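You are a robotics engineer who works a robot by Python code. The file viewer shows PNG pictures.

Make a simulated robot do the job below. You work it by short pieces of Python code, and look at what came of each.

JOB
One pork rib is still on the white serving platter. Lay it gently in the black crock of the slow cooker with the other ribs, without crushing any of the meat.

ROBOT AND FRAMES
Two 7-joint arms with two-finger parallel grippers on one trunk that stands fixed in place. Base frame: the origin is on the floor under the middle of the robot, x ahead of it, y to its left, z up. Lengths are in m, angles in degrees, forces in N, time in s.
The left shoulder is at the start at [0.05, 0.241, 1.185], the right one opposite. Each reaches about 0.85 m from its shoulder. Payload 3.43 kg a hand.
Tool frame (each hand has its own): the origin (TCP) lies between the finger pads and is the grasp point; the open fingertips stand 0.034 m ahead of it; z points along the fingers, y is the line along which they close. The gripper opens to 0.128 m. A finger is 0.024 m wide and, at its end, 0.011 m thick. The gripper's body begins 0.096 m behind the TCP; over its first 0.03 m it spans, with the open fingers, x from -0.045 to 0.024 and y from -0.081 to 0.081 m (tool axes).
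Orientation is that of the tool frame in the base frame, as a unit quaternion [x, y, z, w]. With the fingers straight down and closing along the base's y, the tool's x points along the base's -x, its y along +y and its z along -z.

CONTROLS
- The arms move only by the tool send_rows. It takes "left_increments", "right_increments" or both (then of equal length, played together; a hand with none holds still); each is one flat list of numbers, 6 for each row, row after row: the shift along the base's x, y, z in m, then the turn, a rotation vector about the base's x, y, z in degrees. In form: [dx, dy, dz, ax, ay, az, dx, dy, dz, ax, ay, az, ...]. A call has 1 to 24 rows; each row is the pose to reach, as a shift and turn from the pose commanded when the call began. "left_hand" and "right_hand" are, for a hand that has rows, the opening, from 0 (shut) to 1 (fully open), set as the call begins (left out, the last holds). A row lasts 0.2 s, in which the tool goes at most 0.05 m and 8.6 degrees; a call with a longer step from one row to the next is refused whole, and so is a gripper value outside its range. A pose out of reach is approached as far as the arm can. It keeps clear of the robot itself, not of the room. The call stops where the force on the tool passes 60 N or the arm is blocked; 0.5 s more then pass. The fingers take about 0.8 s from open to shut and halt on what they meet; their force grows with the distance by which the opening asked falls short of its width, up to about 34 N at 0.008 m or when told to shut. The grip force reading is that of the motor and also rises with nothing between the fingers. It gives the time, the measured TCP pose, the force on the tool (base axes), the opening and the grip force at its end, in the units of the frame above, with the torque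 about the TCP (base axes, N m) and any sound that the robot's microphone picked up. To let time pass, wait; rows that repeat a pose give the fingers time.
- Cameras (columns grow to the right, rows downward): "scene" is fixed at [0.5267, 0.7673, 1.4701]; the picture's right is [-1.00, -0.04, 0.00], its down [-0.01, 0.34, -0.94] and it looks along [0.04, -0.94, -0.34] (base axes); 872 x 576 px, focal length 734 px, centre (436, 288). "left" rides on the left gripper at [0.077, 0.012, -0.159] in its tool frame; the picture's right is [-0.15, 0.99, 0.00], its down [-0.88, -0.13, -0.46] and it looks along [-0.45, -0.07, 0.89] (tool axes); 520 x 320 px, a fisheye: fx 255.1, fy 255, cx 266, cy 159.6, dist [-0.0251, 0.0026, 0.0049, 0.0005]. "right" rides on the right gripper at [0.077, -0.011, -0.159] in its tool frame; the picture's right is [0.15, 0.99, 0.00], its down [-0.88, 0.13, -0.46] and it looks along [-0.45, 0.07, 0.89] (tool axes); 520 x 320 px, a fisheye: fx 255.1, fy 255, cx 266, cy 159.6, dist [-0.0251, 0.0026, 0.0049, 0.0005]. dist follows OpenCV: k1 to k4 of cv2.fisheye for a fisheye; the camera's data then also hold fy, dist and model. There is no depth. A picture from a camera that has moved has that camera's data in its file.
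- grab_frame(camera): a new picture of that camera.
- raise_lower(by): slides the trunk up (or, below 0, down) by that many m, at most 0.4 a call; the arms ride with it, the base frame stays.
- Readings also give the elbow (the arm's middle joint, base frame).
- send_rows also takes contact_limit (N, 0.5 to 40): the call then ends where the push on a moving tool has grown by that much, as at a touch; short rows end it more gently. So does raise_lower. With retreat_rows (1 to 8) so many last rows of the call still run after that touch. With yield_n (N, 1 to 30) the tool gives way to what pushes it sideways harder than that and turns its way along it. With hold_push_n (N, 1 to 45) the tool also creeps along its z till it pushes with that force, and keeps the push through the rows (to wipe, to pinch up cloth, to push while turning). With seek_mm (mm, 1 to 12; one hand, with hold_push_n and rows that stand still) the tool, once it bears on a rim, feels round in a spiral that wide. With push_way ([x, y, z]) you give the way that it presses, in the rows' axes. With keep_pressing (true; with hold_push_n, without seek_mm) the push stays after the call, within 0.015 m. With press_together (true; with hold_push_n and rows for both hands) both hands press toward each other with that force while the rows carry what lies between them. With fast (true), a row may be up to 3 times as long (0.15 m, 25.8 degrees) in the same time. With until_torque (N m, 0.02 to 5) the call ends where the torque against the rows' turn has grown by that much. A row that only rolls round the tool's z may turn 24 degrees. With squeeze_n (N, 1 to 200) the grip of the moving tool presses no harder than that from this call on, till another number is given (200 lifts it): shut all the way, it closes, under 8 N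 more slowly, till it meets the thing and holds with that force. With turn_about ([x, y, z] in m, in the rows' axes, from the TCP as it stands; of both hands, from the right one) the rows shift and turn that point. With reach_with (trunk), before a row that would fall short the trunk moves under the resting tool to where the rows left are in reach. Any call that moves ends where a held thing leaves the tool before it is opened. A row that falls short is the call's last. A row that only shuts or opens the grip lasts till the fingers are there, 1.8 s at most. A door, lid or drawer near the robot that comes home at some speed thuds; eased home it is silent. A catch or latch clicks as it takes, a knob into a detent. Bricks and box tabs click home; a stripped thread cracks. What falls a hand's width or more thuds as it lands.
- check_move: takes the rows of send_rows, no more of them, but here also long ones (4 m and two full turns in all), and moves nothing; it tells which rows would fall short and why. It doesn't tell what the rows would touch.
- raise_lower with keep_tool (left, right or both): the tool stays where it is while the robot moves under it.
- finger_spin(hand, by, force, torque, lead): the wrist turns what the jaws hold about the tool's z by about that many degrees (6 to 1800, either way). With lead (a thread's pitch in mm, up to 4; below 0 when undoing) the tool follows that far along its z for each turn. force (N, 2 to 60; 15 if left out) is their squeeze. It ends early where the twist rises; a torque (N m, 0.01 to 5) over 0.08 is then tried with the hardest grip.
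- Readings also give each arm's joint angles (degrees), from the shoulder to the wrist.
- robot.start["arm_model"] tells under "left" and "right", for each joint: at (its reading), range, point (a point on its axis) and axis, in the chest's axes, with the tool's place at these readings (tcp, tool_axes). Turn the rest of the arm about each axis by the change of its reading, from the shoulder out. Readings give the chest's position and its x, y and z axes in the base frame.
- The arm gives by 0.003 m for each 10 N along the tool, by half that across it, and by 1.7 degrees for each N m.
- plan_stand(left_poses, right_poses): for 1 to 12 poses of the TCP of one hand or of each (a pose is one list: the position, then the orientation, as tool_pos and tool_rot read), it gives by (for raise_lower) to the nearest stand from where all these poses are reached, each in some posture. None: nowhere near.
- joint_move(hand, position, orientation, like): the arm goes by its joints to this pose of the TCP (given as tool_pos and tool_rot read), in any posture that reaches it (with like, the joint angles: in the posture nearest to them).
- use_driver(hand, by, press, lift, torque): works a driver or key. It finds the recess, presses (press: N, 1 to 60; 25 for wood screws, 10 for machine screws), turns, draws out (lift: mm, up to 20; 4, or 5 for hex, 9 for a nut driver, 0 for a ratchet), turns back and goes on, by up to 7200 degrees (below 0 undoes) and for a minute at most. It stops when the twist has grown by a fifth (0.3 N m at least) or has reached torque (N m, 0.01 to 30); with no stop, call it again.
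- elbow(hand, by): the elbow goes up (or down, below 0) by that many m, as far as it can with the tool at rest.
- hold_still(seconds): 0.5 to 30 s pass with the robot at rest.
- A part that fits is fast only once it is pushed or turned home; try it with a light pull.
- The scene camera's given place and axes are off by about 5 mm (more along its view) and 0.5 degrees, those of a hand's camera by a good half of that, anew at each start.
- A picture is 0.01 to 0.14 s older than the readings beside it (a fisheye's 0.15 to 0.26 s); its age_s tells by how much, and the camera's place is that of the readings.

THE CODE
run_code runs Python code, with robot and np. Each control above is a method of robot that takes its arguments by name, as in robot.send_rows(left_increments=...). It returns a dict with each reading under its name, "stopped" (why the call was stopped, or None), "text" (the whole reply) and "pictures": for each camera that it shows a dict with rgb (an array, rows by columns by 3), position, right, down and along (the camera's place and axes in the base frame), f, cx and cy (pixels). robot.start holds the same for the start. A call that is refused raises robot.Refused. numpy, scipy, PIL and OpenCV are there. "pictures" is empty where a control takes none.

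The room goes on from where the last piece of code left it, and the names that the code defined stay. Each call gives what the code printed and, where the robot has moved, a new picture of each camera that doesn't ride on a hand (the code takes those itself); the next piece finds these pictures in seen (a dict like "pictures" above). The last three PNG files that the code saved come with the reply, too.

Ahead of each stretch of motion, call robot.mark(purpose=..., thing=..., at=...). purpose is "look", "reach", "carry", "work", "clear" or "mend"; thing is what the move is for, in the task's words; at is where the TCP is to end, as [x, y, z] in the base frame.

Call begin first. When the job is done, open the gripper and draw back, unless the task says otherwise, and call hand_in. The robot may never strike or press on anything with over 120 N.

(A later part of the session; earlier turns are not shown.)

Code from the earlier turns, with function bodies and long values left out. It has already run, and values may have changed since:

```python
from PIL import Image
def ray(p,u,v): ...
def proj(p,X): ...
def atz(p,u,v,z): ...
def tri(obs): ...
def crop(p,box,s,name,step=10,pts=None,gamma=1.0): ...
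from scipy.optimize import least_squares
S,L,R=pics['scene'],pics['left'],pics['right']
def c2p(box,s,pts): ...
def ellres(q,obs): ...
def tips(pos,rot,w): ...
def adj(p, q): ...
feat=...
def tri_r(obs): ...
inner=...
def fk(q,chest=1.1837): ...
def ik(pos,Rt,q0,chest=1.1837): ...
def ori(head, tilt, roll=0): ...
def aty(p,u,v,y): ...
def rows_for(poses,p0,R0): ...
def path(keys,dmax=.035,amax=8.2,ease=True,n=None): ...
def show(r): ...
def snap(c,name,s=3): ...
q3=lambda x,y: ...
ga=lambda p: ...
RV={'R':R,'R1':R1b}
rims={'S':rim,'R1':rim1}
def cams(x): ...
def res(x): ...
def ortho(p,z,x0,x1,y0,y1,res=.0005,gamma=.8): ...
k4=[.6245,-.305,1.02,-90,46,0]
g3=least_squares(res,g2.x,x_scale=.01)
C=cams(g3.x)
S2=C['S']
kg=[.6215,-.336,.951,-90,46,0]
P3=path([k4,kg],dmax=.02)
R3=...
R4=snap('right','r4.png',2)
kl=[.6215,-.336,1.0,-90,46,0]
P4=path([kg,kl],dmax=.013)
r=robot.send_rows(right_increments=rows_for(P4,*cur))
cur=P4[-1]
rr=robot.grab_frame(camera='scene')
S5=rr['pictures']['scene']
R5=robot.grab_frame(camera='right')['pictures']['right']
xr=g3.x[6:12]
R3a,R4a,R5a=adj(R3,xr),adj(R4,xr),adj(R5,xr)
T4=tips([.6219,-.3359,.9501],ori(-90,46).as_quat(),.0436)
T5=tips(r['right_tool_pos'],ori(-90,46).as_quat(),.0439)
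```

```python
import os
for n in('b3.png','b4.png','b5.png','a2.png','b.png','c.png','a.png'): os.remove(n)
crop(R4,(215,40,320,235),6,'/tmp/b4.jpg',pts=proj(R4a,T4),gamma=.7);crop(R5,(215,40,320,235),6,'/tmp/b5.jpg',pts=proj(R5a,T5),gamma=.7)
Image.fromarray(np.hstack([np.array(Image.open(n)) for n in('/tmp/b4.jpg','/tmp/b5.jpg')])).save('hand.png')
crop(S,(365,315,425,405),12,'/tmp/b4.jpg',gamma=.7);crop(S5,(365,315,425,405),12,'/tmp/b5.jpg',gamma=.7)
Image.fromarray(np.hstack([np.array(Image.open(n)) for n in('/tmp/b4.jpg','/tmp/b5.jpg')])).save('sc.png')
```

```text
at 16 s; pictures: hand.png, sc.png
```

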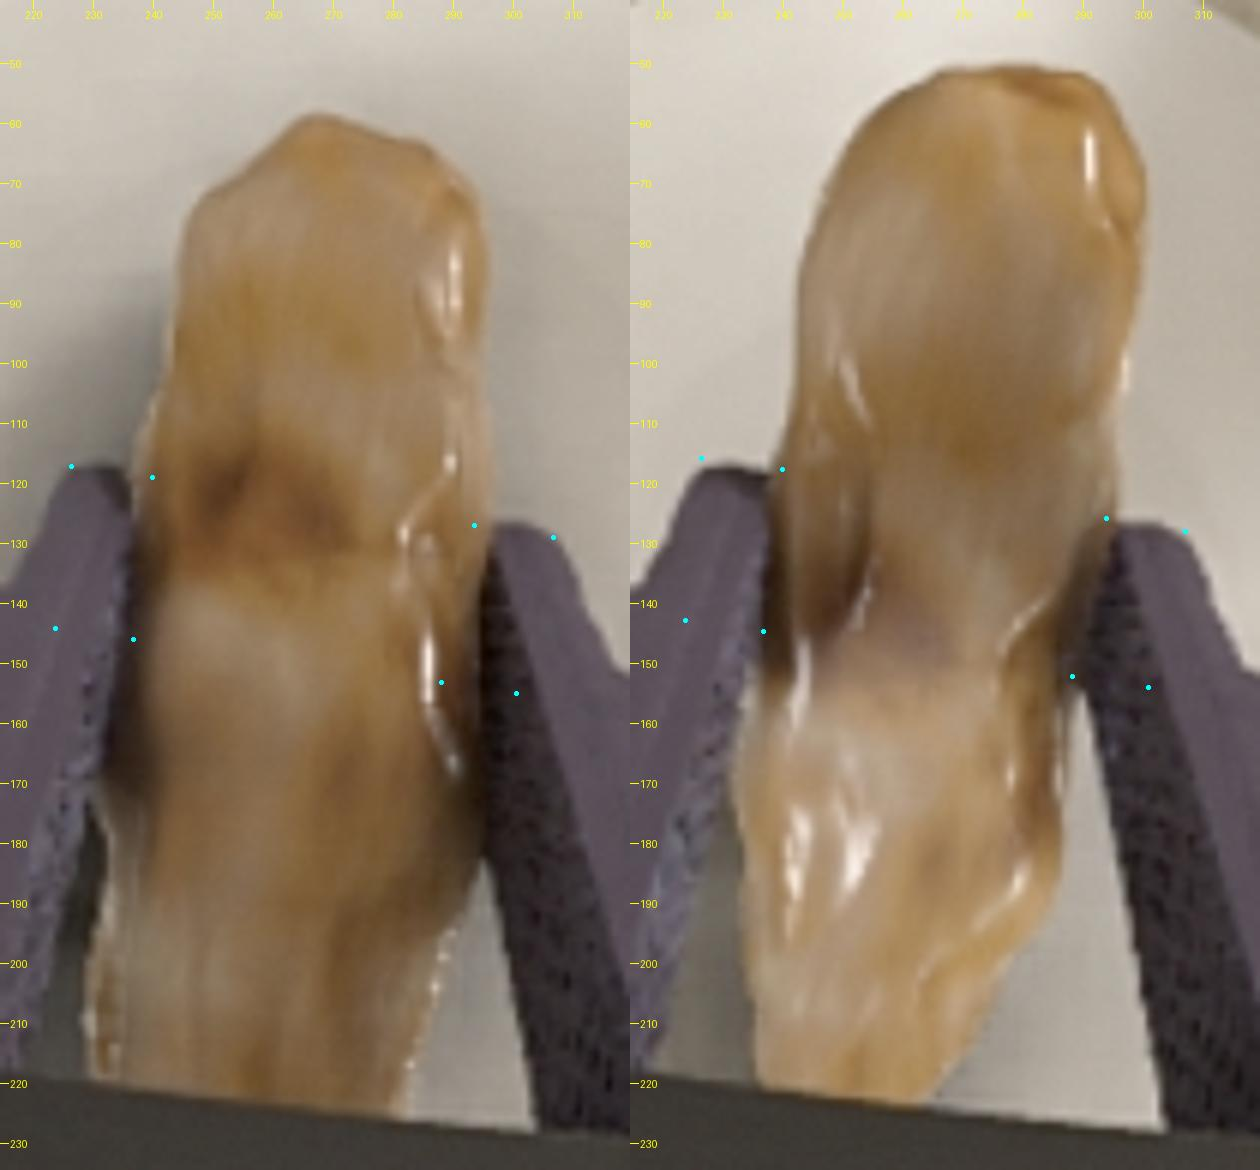

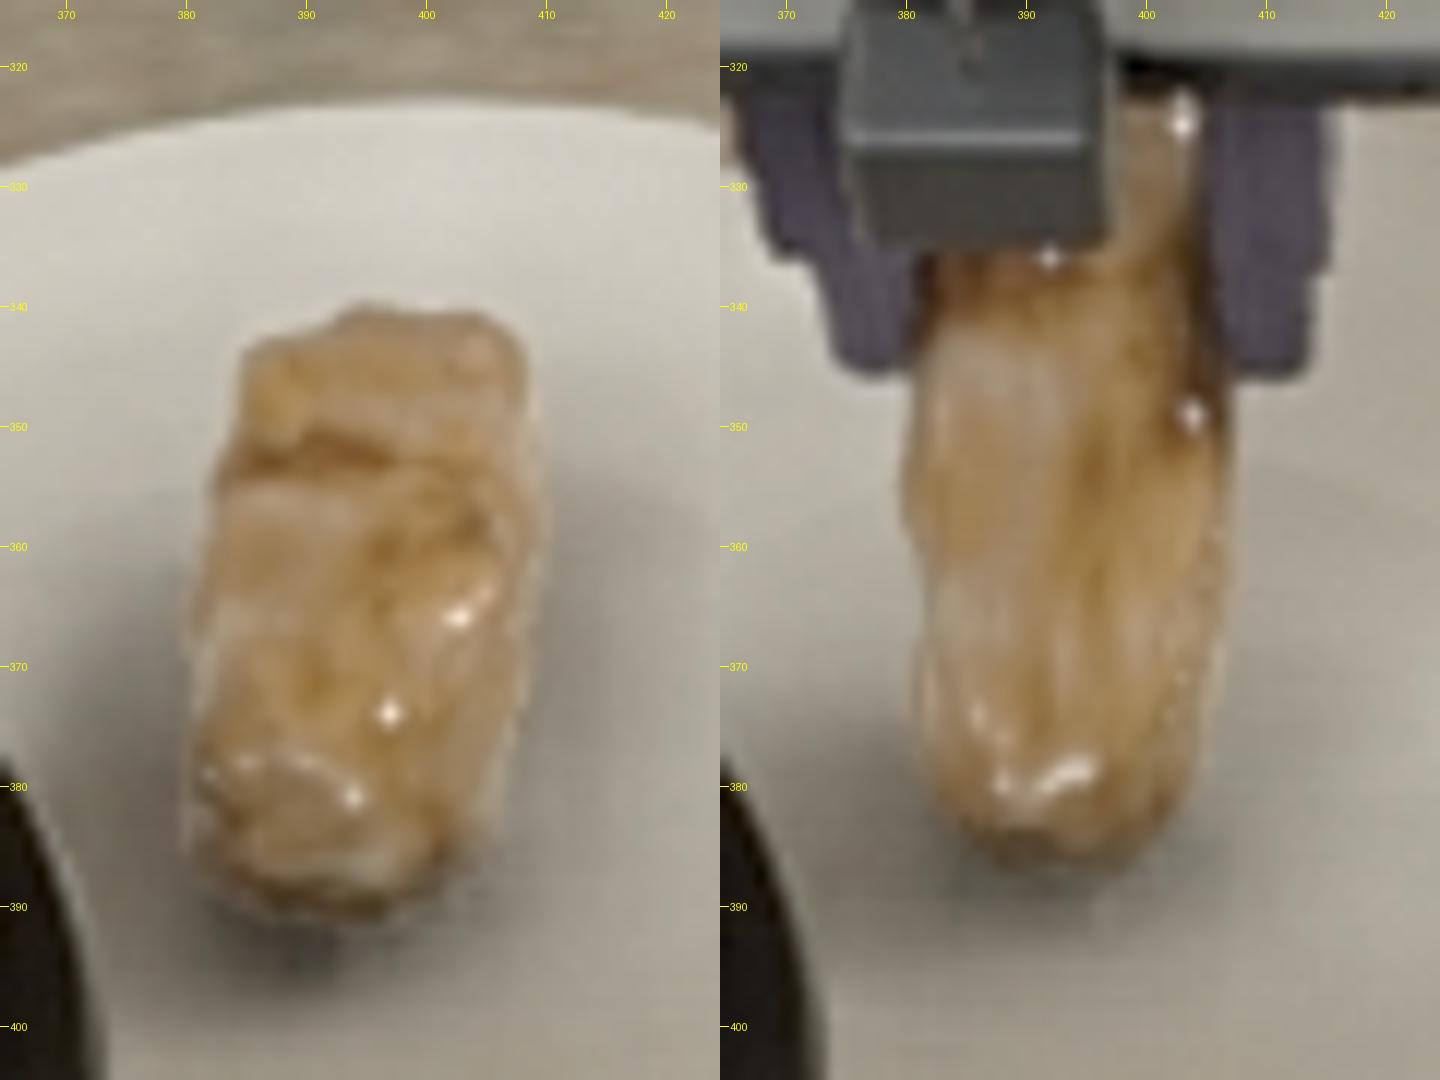

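```python
A1=tri([(S2,391,352),(R4a,253,120)])[0];B1=tri([(S2,387,335),(R5a,250,142)])[0]
A2=tri([(S2,396.5,360.5),(R4a,271,168)])[0];B2=tri([(S2,395.5,353.5),(R5a,266,182)])[0]
A3=tri([(S2,396,340.5),(R4a,268,66)])[0]
A4=aty(S2,392,389,-.277)
print(A1,B1,A2,B2,A3,A4,sep='\n')
def mv(X,q):
    c,s=np.cos(q[0]),np.sin(q[0]); d=X[1:]-q[1:3]
    return np.r_[X[0],q[1]+c*d[0]+s*d[1]+.0005,q[2]-s*d[0]+c*d[1]+.0502]
def rs(q): return np.r_[(mv(A1,q)-B1)[1:]*1000,(mv(A2,q)-B2)[1:]*1000,(proj(R5a,mv(A3,q))[0][1]-66)*.8,(proj(S2,mv(A4,q))[0][1]-385)*1.0]
h=least_squares(rs,[.6,-.36,.935],x_scale=[1,.01,.01]); print(np.degrees(h.x[0]),h.x[1:],np.round(h.fun,1),mv(A4,h.x),mv(A3,h.x))
print(np.round(T4,4))
```

```text
[ 0.63184646 -0.36121171  0.95171508]
[ 0.63418351 -0.34690566  0.98944139]
[ 0.61757002 -0.32628471  0.95276116]
[ 0.61781815 -0.32330303  0.96694004]
[ 0.62683187 -0.41609428  0.94891442]
[ 0.62279445 -0.277       0.92549389]
45.49600319222691 [-0.36783454  0.93180405] [-1.6  1.8  0.   0.1  1.1  2.1] [ 0.62279445 -0.30816366  0.91279755] [ 0.62683187 -0.38895949  1.02841664]
[[ 0.6437 -0.352   0.9178]
 [ 0.6437 -0.3687  0.9351]
 [ 0.6547 -0.352   0.9178]
 [ 0.6547 -0.3687  0.9351]
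 [ 0.6001 -0.352   0.9178]
 [ 0.6001 -0.3687  0.9351]
 [ 0.5891 -0.352   0.9178]
 [ 0.5891 -0.3687  0.9351]]
at 16 s; pictures: none, as the robot has not moved
```

```python
km=[.6215,-.353,.9525,-90,46,0]
robot.mark(purpose='mend',thing='pork rib that pivoted in the fingers',at=km[:3])
P5=path([kl,[.6215,-.349,.981,-90,46,0],km],dmax=.008)
r=robot.send_rows(right_increments=rows_for(P5,*cur),contact_limit=4); show(r)
if r['stopped'] is None:
    cur=P5[-1]
    r=robot.send_rows(right_increments=[0.]*6,right_hand=.47); show(r)
R6=snap('right','r6.png',2)
Image.fromarray(np.vstack([ortho(p,.935,.58,.665,-.48,-.28,res=.0002) for p in(R3a,adj(R6,xr))])).save('c.png')
```

```text
{'stopped': None, 'clock': 18.6, 'right_tool_pos': [0.621, -0.3539, 0.953], 'right_tool_rot': [-0.651, 0.651, -0.276, -0.275], 'right_wrist_force': [0.1, -0.6, 1.5], 'right_moment': [-0.05, -0.02, 0.05], 'right_grip_width': 0.0436, 'right_finger_force': 3.0, 'right_joint angles': [96.2, 12.5, -125.8, 45.1, -100.6, 94.0, 121.2], 'right_elbow': [0.356, -0.2934, 1.2035], "right joints allow a turn about the tool's z of": [50.0, -290.0], 'chest position': [0.0003, 0.001, 1.1842]}
{'stopped': None, 'clock': 19.4, 'right_tool_pos': [0.6225, -0.3546, 0.9523], 'right_tool_rot': [-0.651, 0.651, -0.275, -0.276], 'right_wrist_force': [-0.3, 0.2, -0.3], 'right_mean force': [0.09, -0.21, 1.24], 'right_moment': [0.02, 0.01, -0.02], 'right_grip_width': 0.0607, 'right_finger_force': 0.2, 'right_joint angles': [96.0, 12.4, -125.9, 45.0, -100.7, 93.9, 121.3], 'right_elbow': [0.3575, -0.2948, 1.2042], "right joints allow a turn about the tool's z of": [50.0, -290.0], 'chest position': [0.0003, 0.0009, 1.1841]}
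at 19 s; pictures: scene, r6.png, c.png
```

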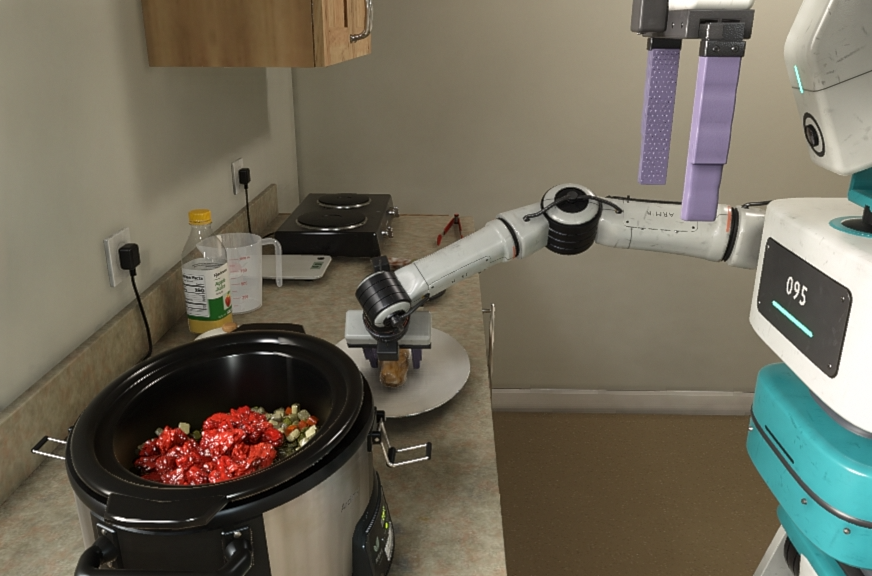

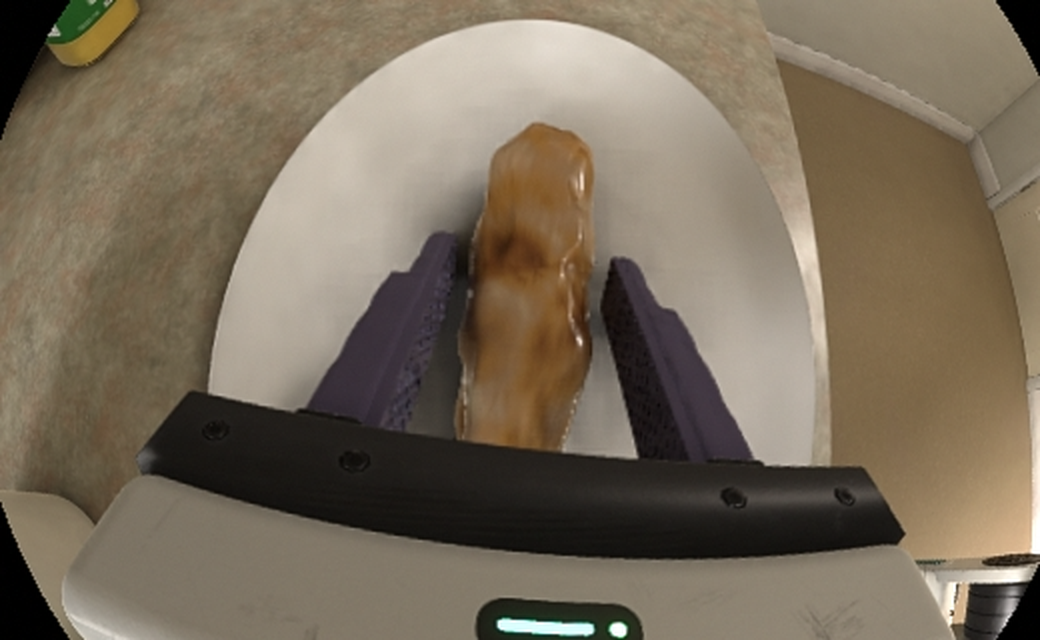

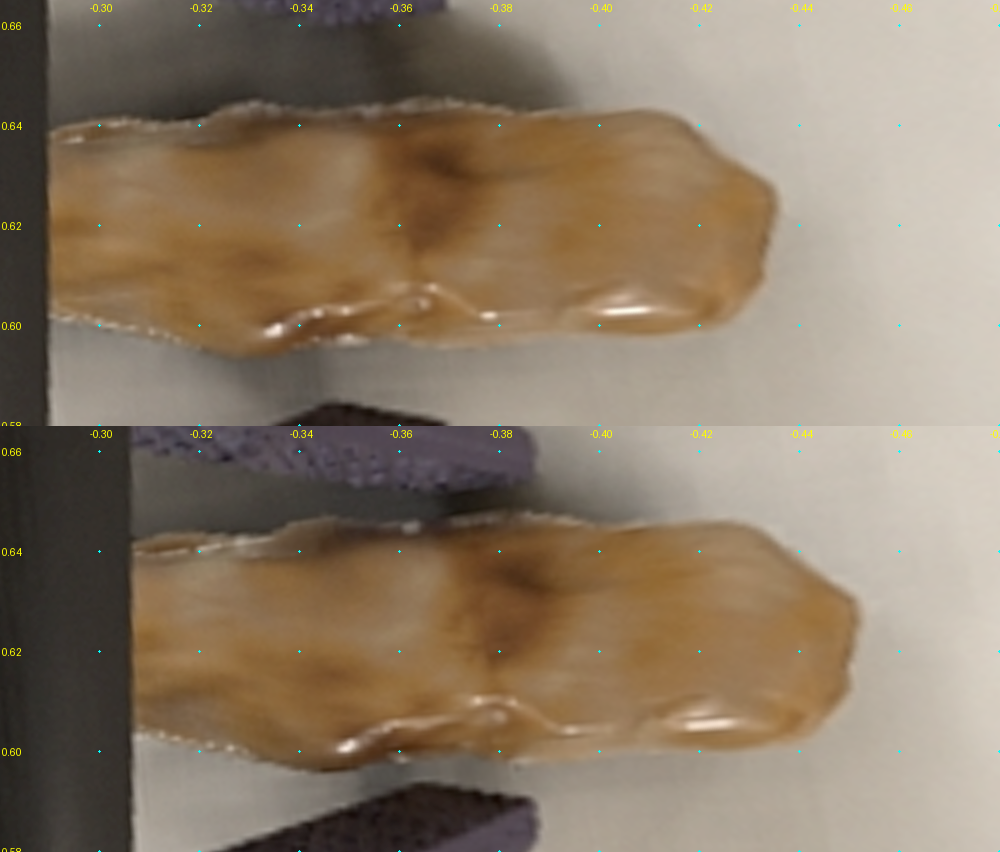

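```python
kg2=[.622,-.3415,.9535,-90,46,0]
robot.mark(purpose='mend',thing='pork rib, gripped anew at its balance point',at=kg2[:3])
P6=path([km,kg2],dmax=.012)
r=robot.send_rows(right_increments=rows_for(P6,*cur)); cur=P6[-1]; show(r)
r=robot.send_rows(right_increments=[0.]*6,right_hand=0,squeeze_n=7.5); show(r)
R7=snap('right','r7.png',2)
if .038<r['right_grip_width']<.05:
    robot.mark(purpose='carry',thing='pork rib to the black crock of the slow cooker',at=[.74,.06,1.11])
    kl=[.622,-.3415,.98,-90,46,0]
    P7=path([kg2,kl],dmax=.009)
    r=robot.send_rows(right_increments=rows_for(P7,*cur)); cur=P7[-1]; show(r)
    R8=snap('right','r8.png',2)
```

```text
{'stopped': None, 'clock': 20.3, 'right_tool_pos': [0.6216, -0.342, 0.9531], 'right_tool_rot': [-0.651, 0.651, -0.275, -0.276], 'right_wrist_force': [-0.4, 0.1, -0.5], 'right_moment': [-0.01, -0.01, -0.01], 'right_grip_width': 0.0607, 'right_finger_force': 0.1, 'right_joint angles': [95.8, 11.0, -125.5, 44.2, -100.4, 94.6, 121.7], 'right_elbow': [0.3555, -0.2853, 1.2058], "right joints allow a turn about the tool's z of": [50.0, -290.0], 'chest position': [0.0004, 0.0009, 1.1841]}
{'stopped': None, 'clock': 21.9, 'right_tool_pos': [0.6215, -0.3421, 0.9531], 'right_tool_rot': [-0.651, 0.651, -0.275, -0.276], 'right_wrist_force': [-0.5, -0.5, 0.3], 'right_mean force': [-0.19, -0.13, -0.26], 'right_moment': [-0.01, 0.02, 0.01], 'right_grip_width': 0.0426, 'right_finger_force': 6.8, 'right_joint angles': [95.8, 11.0, -125.5, 44.2, -100.4, 94.6, 121.7], 'right_elbow': [0.3557, -0.2853, 1.2055], "right joints allow a turn about the tool's z of": [50.0, -290.0], 'chest position': [0.0004, 0.0009, 1.1841]}
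{'stopped': None, 'clock': 23.0, 'right_tool_pos': [0.6226, -0.3417, 0.979], 'right_tool_rot': [-0.651, 0.652, -0.274, -0.276], 'right_wrist_force': [0.3, -0.2, -2.2], 'right_moment': [0.08, 0.0, 0.0], 'right_grip_width': 0.0426, 'right_finger_force': 6.0, 'right_joint angles': [98.7, 11.8, -124.8, 45.7, -99.9, 96.5, 120.5], 'right_elbow': [0.356, -0.2907, 1.2174], "right joints allow a turn about the tool's z of": [50.0, -290.0], 'chest position': [0.0006, 0.0008, 1.1841]}
at 23 s; pictures: scene, r7.png, r8.png
```

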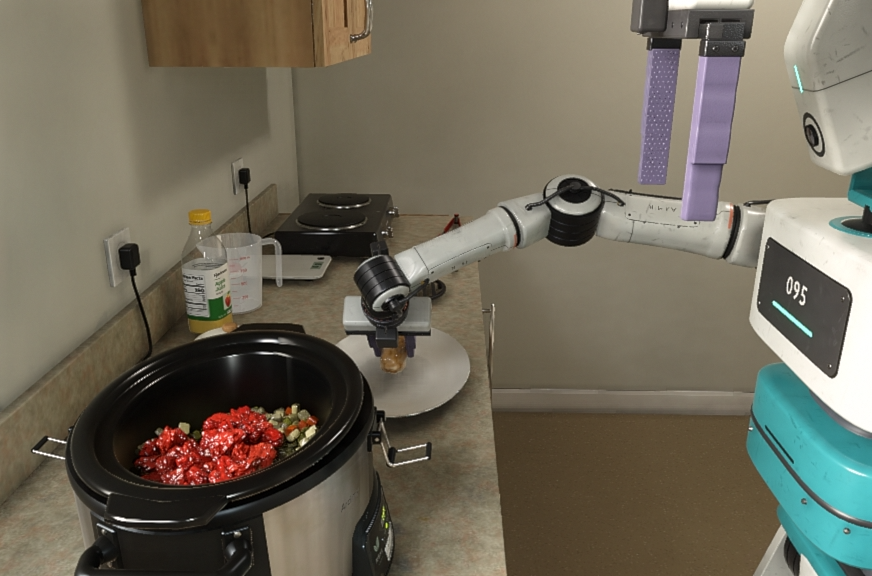

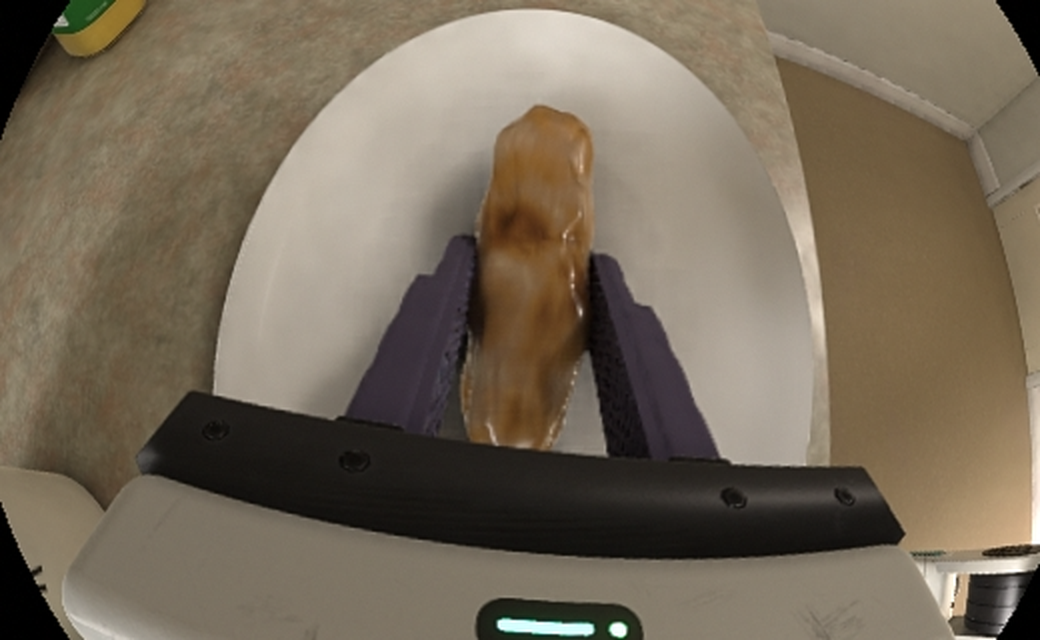

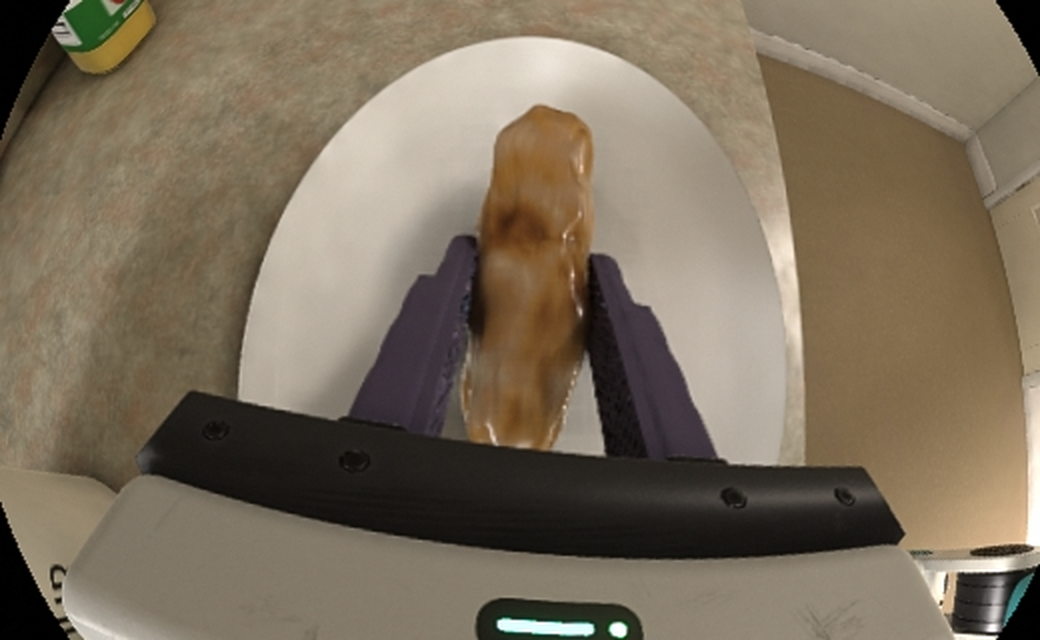

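```python
kh=[.722,.045,1.185,18,46,0]
P8=path([kl,[.622,-.328,1.09,-83,46,0],[.645,-.22,1.18,-45,46,0],kh],dmax=.026,amax=7,n=24)
chk=robot.check_move(right_increments=rows_for(P8,*cur))['text']; print(chk)
print(np.round([np.linalg.norm(P8[i+1][0]-P8[i][0]) for i in range(23)],3),np.round([np.degrees((P8[i+1][1]*P8[i][1].inv()).magnitude()) for i in range(23)],1))
if chk.startswith('every'):
    r=robot.send_rows(right_increments=rows_for(P8,*cur)); cur=P8[-1]; show(r)
    R9=snap('right','r9.png',3)
```

```text
every row is in reach
[0.024 0.024 0.024 0.024 0.023 0.024 0.024 0.023 0.022 0.022 0.022 0.023
 0.023 0.024 0.024 0.024 0.024 0.024 0.024 0.024 0.024 0.024 0.012] [0.7 1.3 1.9 2.5 3.7 5.2 5.9 6.3 6.4 6.4 6.4 6.4 6.3 6.1 5.8 5.6 5.4 5.1
 4.9 4.7 4.5 4.3 2.1]
{'stopped': None, 'clock': 28.4, 'right_tool_pos': [0.7221, 0.0443, 1.1839], 'right_tool_rot': [0.909, 0.143, 0.387, -0.058], 'right_wrist_force': [1.1, -0.4, -3.0], 'right_moment': [-0.02, 0.06, 0.04], 'right_grip_width': 0.0426, 'right_finger_force': 6.6, 'right_joint angles': [111.1, -3.4, -98.6, 41.5, -91.6, 58.8, 31.7], 'right_elbow': [0.3414, -0.2059, 1.2932], "right joints allow a turn about the tool's z of": [140.0, -200.0], 'chest position': [0.0008, 0.0005, 1.1848]}
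at 28 s; pictures: scene, r9.png
```

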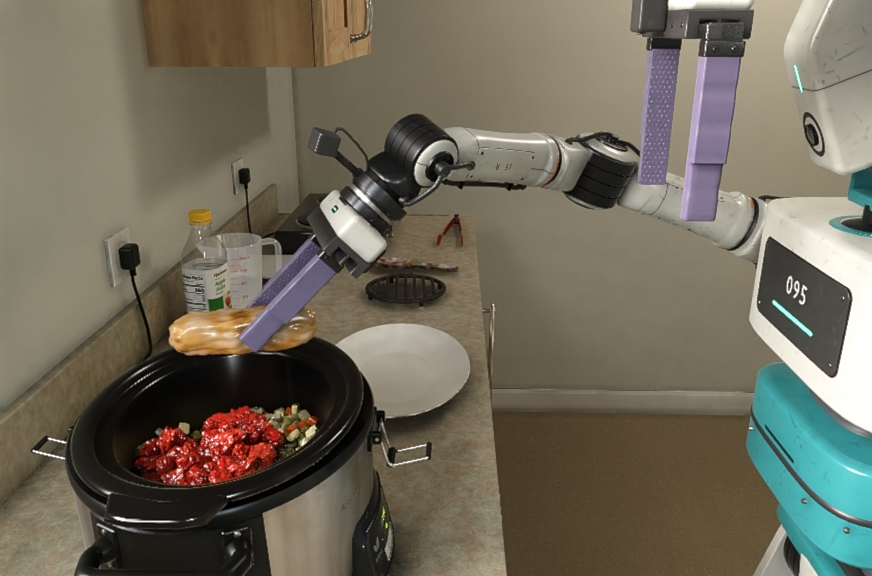

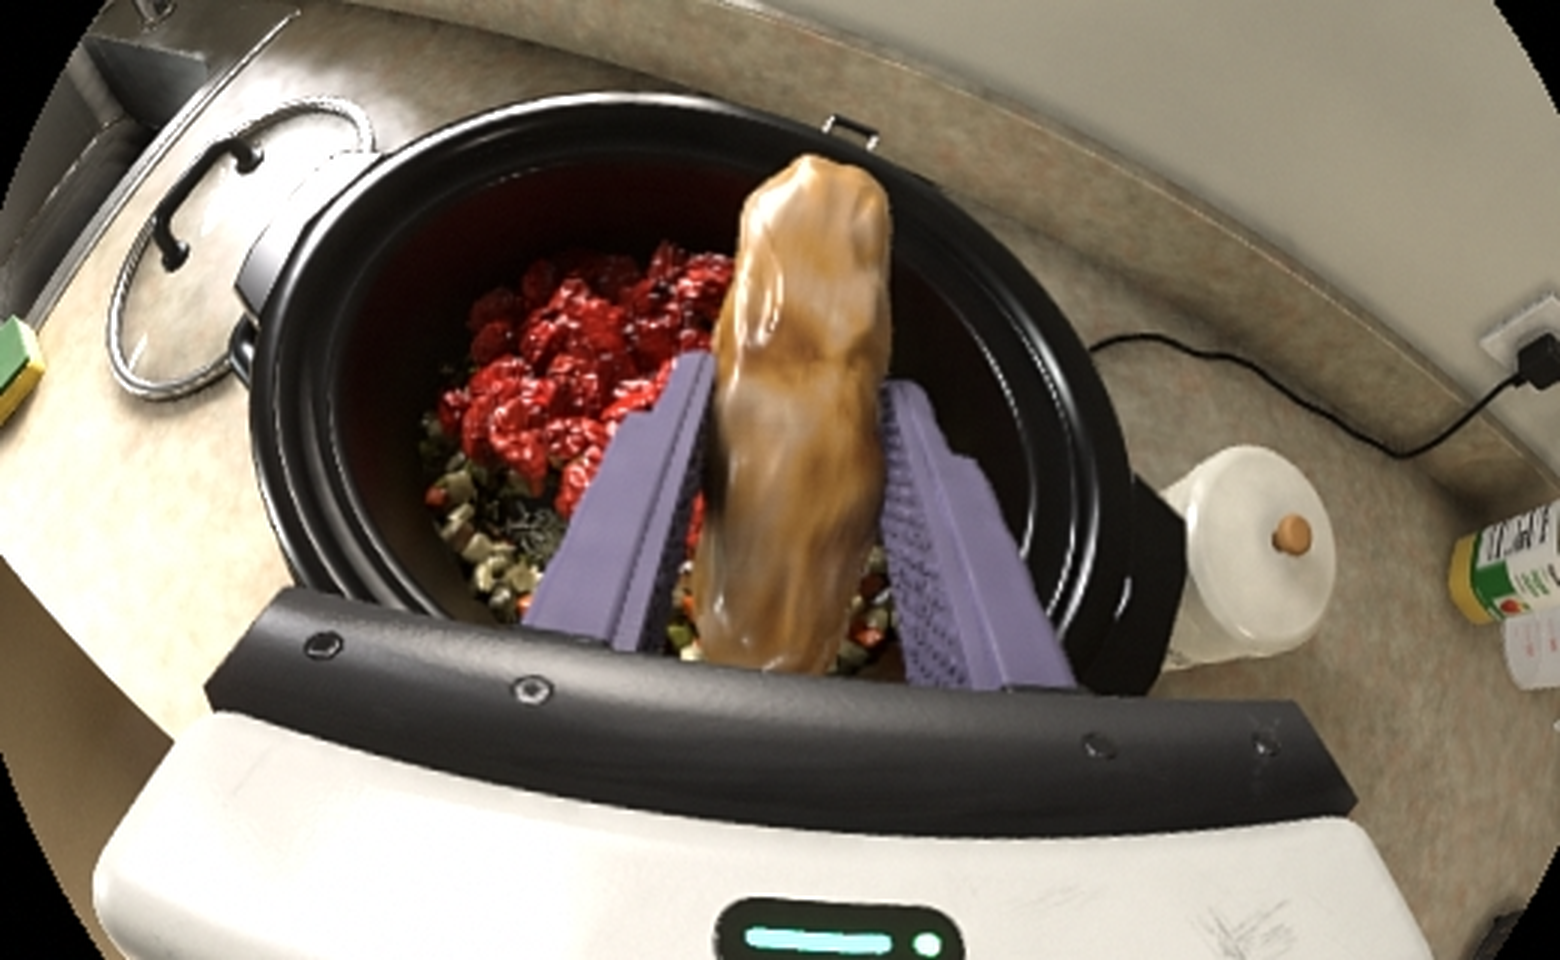

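```python
S9=seen['scene']
RV['R9']=R9
rims['R9']=[q3(*a) for a in[(295,585),(262,490),(250,390),(270,300),(390,150),(480,108),(610,90),(760,110),(960,205),(1050,290),(1110,400),(1135,490)]]
feat['knob'].append(('R9',*q3(1293,535)))
g4=least_squares(res,g3.x,x_scale=.01); print(np.round(g4.x,4).reshape(-1,6),np.abs(g4.fun).max())
C=cams(g4.x); S2=C['S']; xr=g4.x[6:12]
inn9=[q3(*a) for a in[(430,610),(365,520),(335,420),(350,320),(420,220),(510,176),(940,300),(1000,390),(1030,490),(1030,540)]]
hi_=least_squares(lambda q:ellres(q,[(S2,inner),(C['R9'],inn9)]),[.76,.1,1.097,.106,.134,0]); print('inner',np.round(hi_.x,4),np.std(hi_.fun))
Image.fromarray(np.vstack([np.hstack([ortho(C[k],z,.65,.88,-.04,.24,gamma=.6) for k in('S','R1','R9')]) for z in(1.05,1.065,1.08)])).save('a.png')
crop(S9,(120,230,400,500),5,'b.png',step=20,gamma=.8)
```

```text
[[ 3.5000e-03  1.4600e-02  5.0000e-03  8.0000e-04  1.2000e-03 -4.9000e-03]
 [-5.2000e-03  8.0000e-04 -1.3300e-02  1.0000e-03 -7.0000e-04 -2.0000e-03]
 [-3.4000e-03  2.3000e-03 -4.0000e-03 -0.0000e+00 -1.3000e-03 -7.0000e-04]
 [ 6.2450e-01 -3.5200e-01  9.3540e-01  1.2610e-01  1.8220e-01 -8.0000e-04]
 [ 7.5760e-01  1.0250e-01  1.1093e+00  1.3780e-01  1.8270e-01  2.8800e-02]] 2.4162464086157542
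inner [0.7558 0.104  1.0989 0.1073 0.1395 0.071 ] 0.002531460854105908
at 28 s; pictures: a.png, b.png
```

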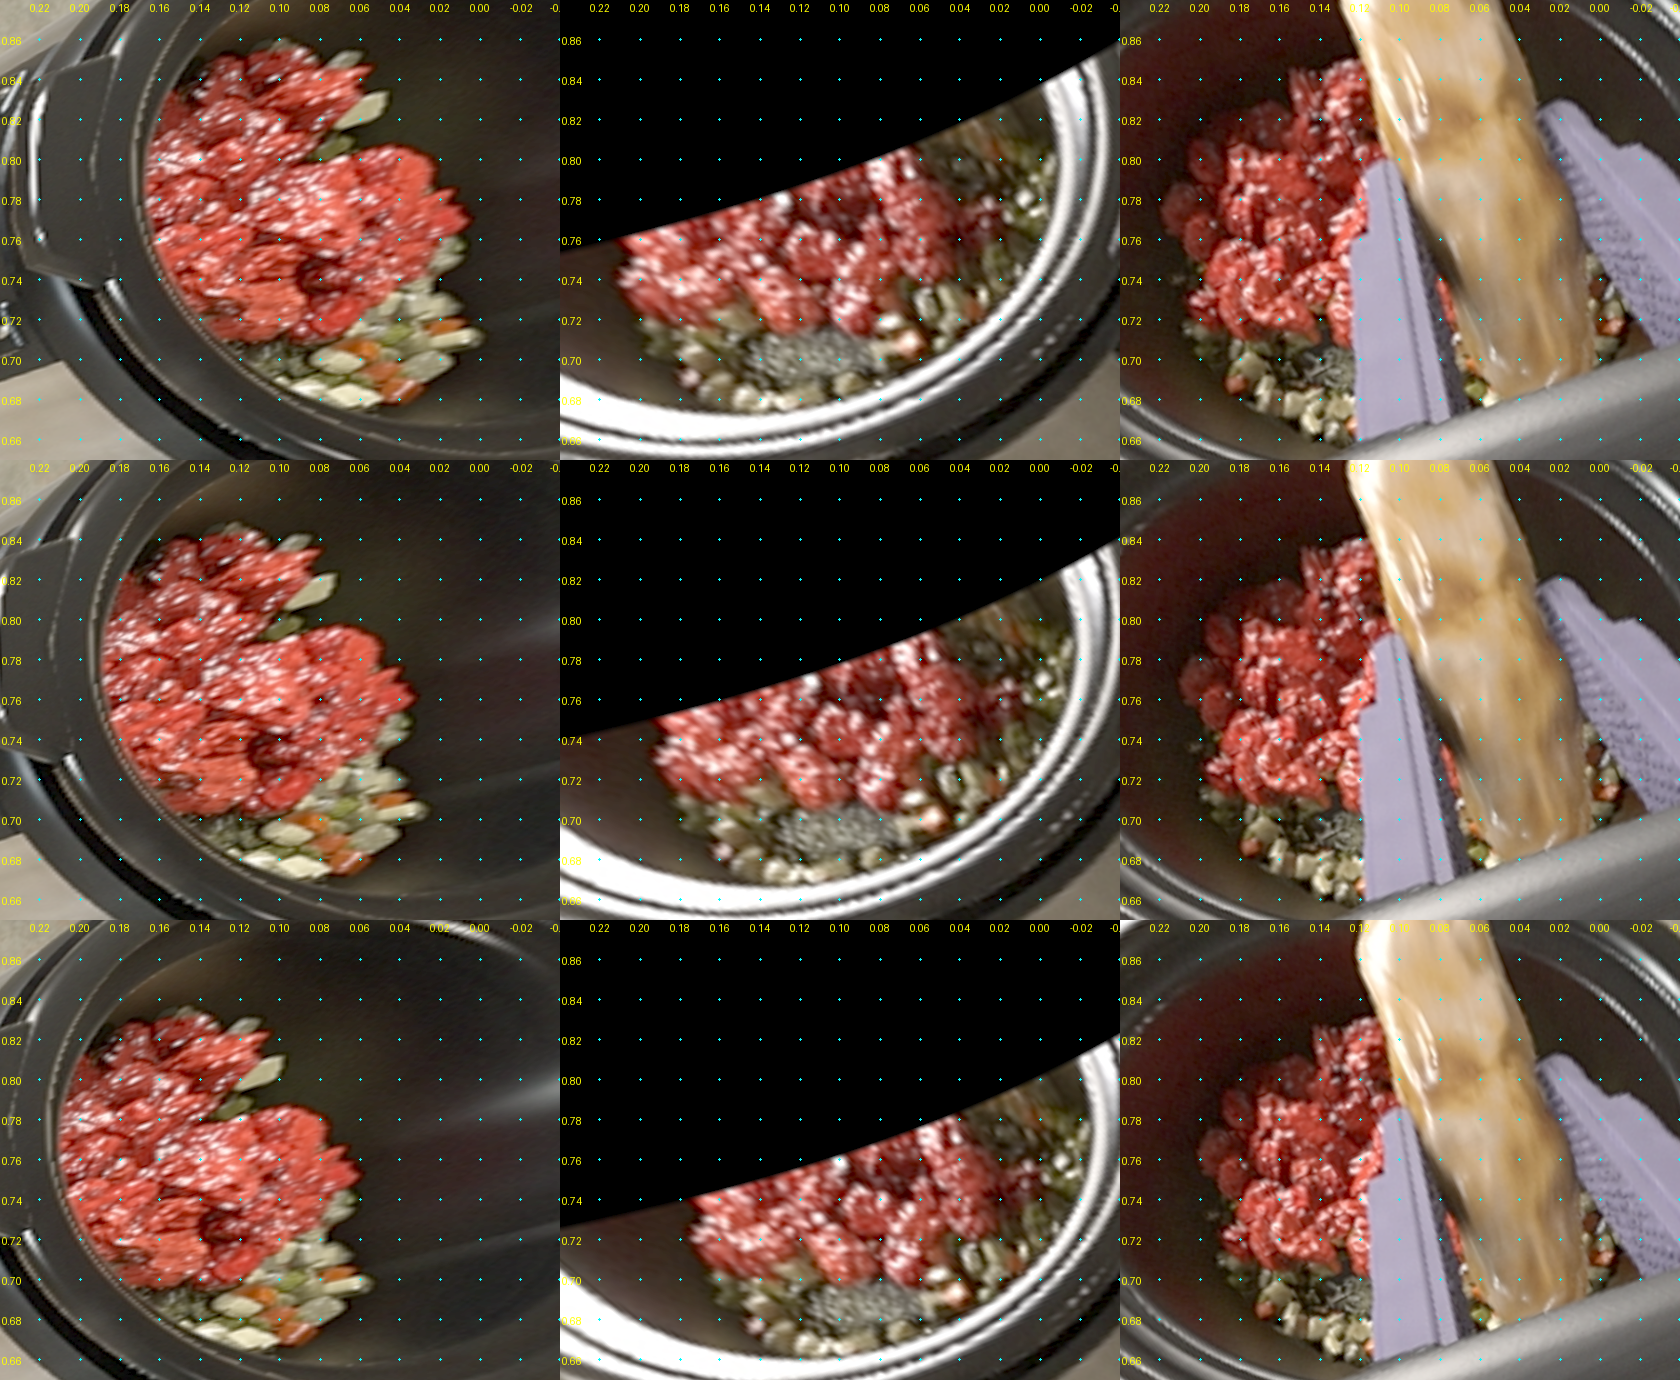

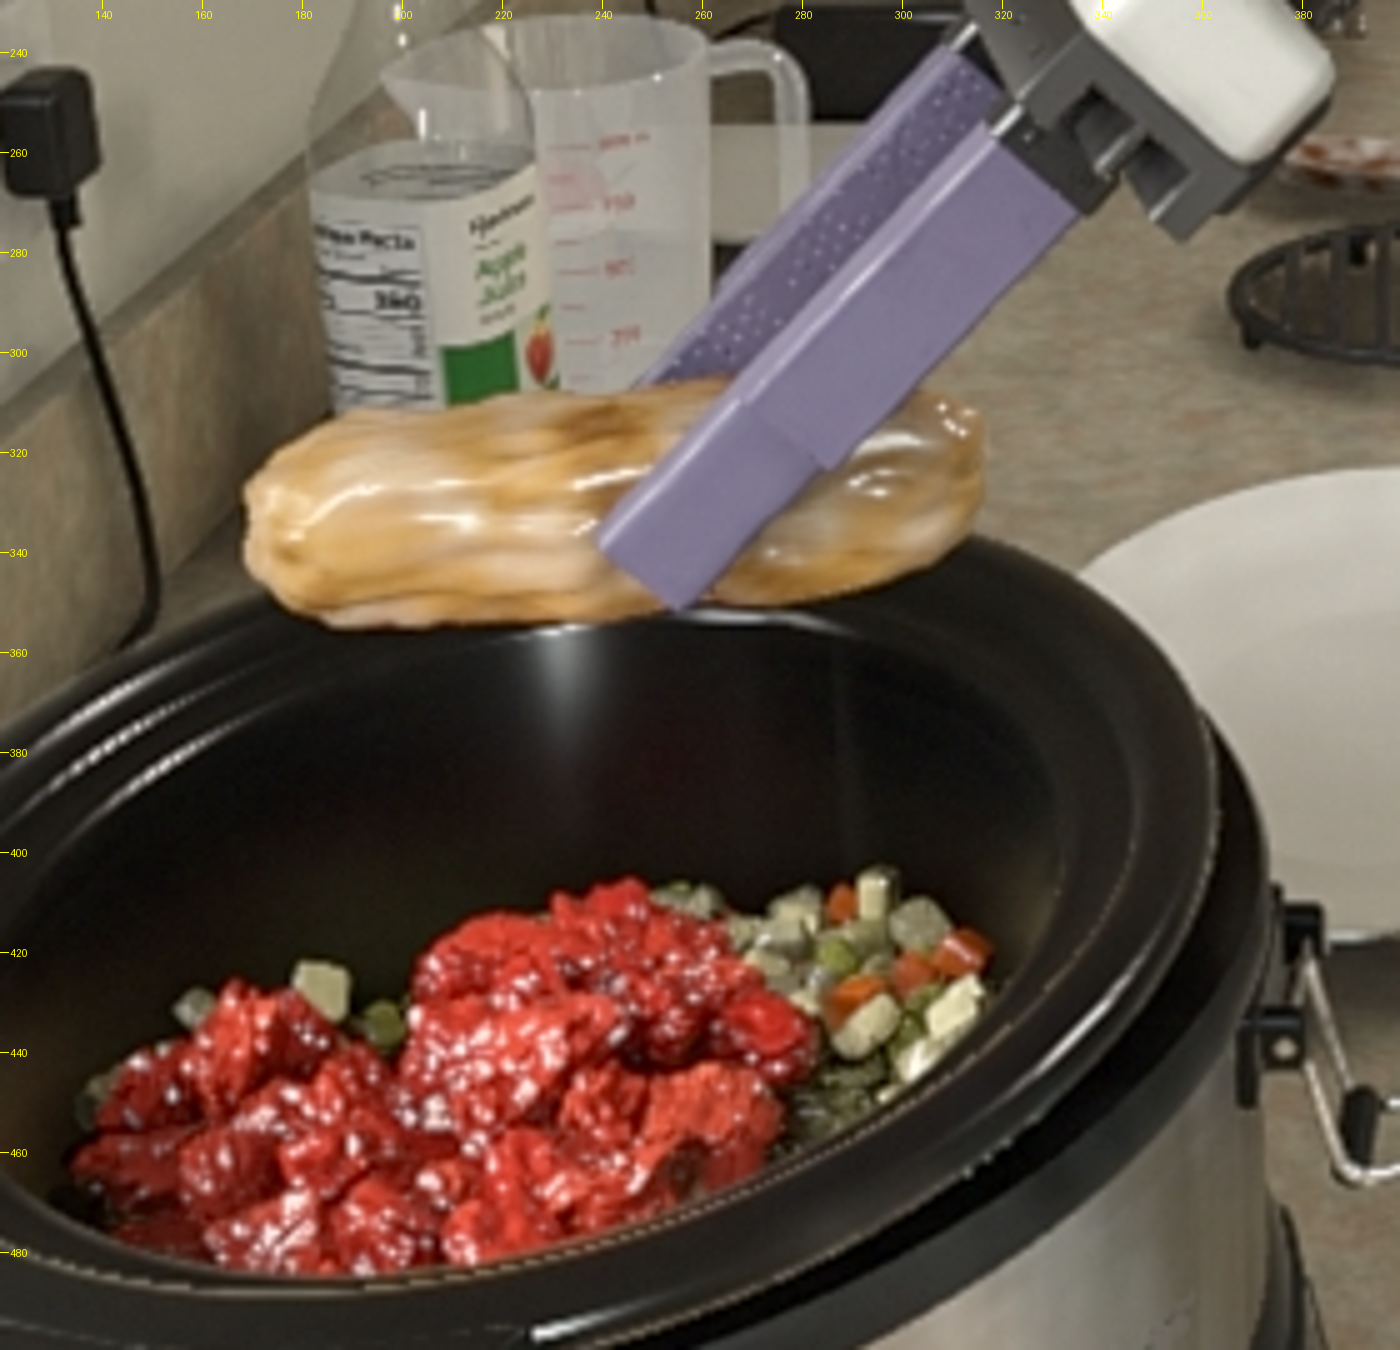

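```python
kp=[.736,.074,1.124,16,46,0]
P9=path([kh,[.732,.066,1.152,16.5,46,0],kp],n=8)
o=P9[-1][1]
for z in [1.122,1.120]+list(1.120-.001*np.arange(1,15)): P9.append((np.array([kp[0],kp[1],z]),o))
print(robot.check_move(right_increments=rows_for(P9[:8]+[([kp[0],kp[1],1.085],o)],*cur))['text'])
chk=robot.check_move(right_increments=rows_for(P9,*cur))['text']; print(len(P9),chk)
if chk.startswith('every'):
    robot.mark(purpose='carry',thing='pork rib onto the other ribs in the black crock',at=[kp[0],kp[1],1.105])
    r=robot.send_rows(right_increments=rows_for(P9,*cur),contact_limit=1.5); print(r['text'])
    if r['stopped'] is None: cur=P9[-1]
    R10=snap('right','r10.png',3)
    crop(robot.grab_frame(camera='scene')['pictures']['scene'],(100,270,400,510),5,'b.png',step=20,gamma=.8)
```

```text
every row is in reach
24 every row is in reach
clock: 34.7
left_tool_pos: [0.34, 0.1517, 1.3665]
left_tool_rot: [0.001, 1.0, 0.0, 0.0]
left_wrist_force: [0.2, -0.8, 0.0]
left_moment: [0.02, 0.01, 0.01]
left_grip_width: 0.128
left_finger_force: 0.0
left_joint angles: [160.8, 21.9, -117.1, 71.9, -30.1, 115.2, -132.2]
left_elbow: [0.1573, 0.3406, 1.4592]
right_tool_pos: [0.7371, 0.0732, 1.1053]
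right_tool_rot: [0.912, 0.126, 0.386, -0.054]
right_wrist_force: [-0.1, -0.3, -2.5]
right_moment: [-0.04, 0.09, 0.01]
right_grip_width: 0.0426
right_finger_force: 6.4
right_joint angles: [103.3, -10.1, -102.3, 34.7, -95.6, 52.8, 36.1]
right_elbow: [0.3445, -0.1681, 1.2513]
right joints allow a turn about the tool's z of: [130.0, -200.0]
trunk travel left (down, up): [-0.356, 0.045]
chest position: [0.0008, 0.0006, 1.1848]
chest axes: [[1.0, 0.0, -0.0003], [0.0, 1.0, 0.0], [0.0003, 0.0, 1.0]]
at 36 s; pictures: scene, r10.png, b.png
```

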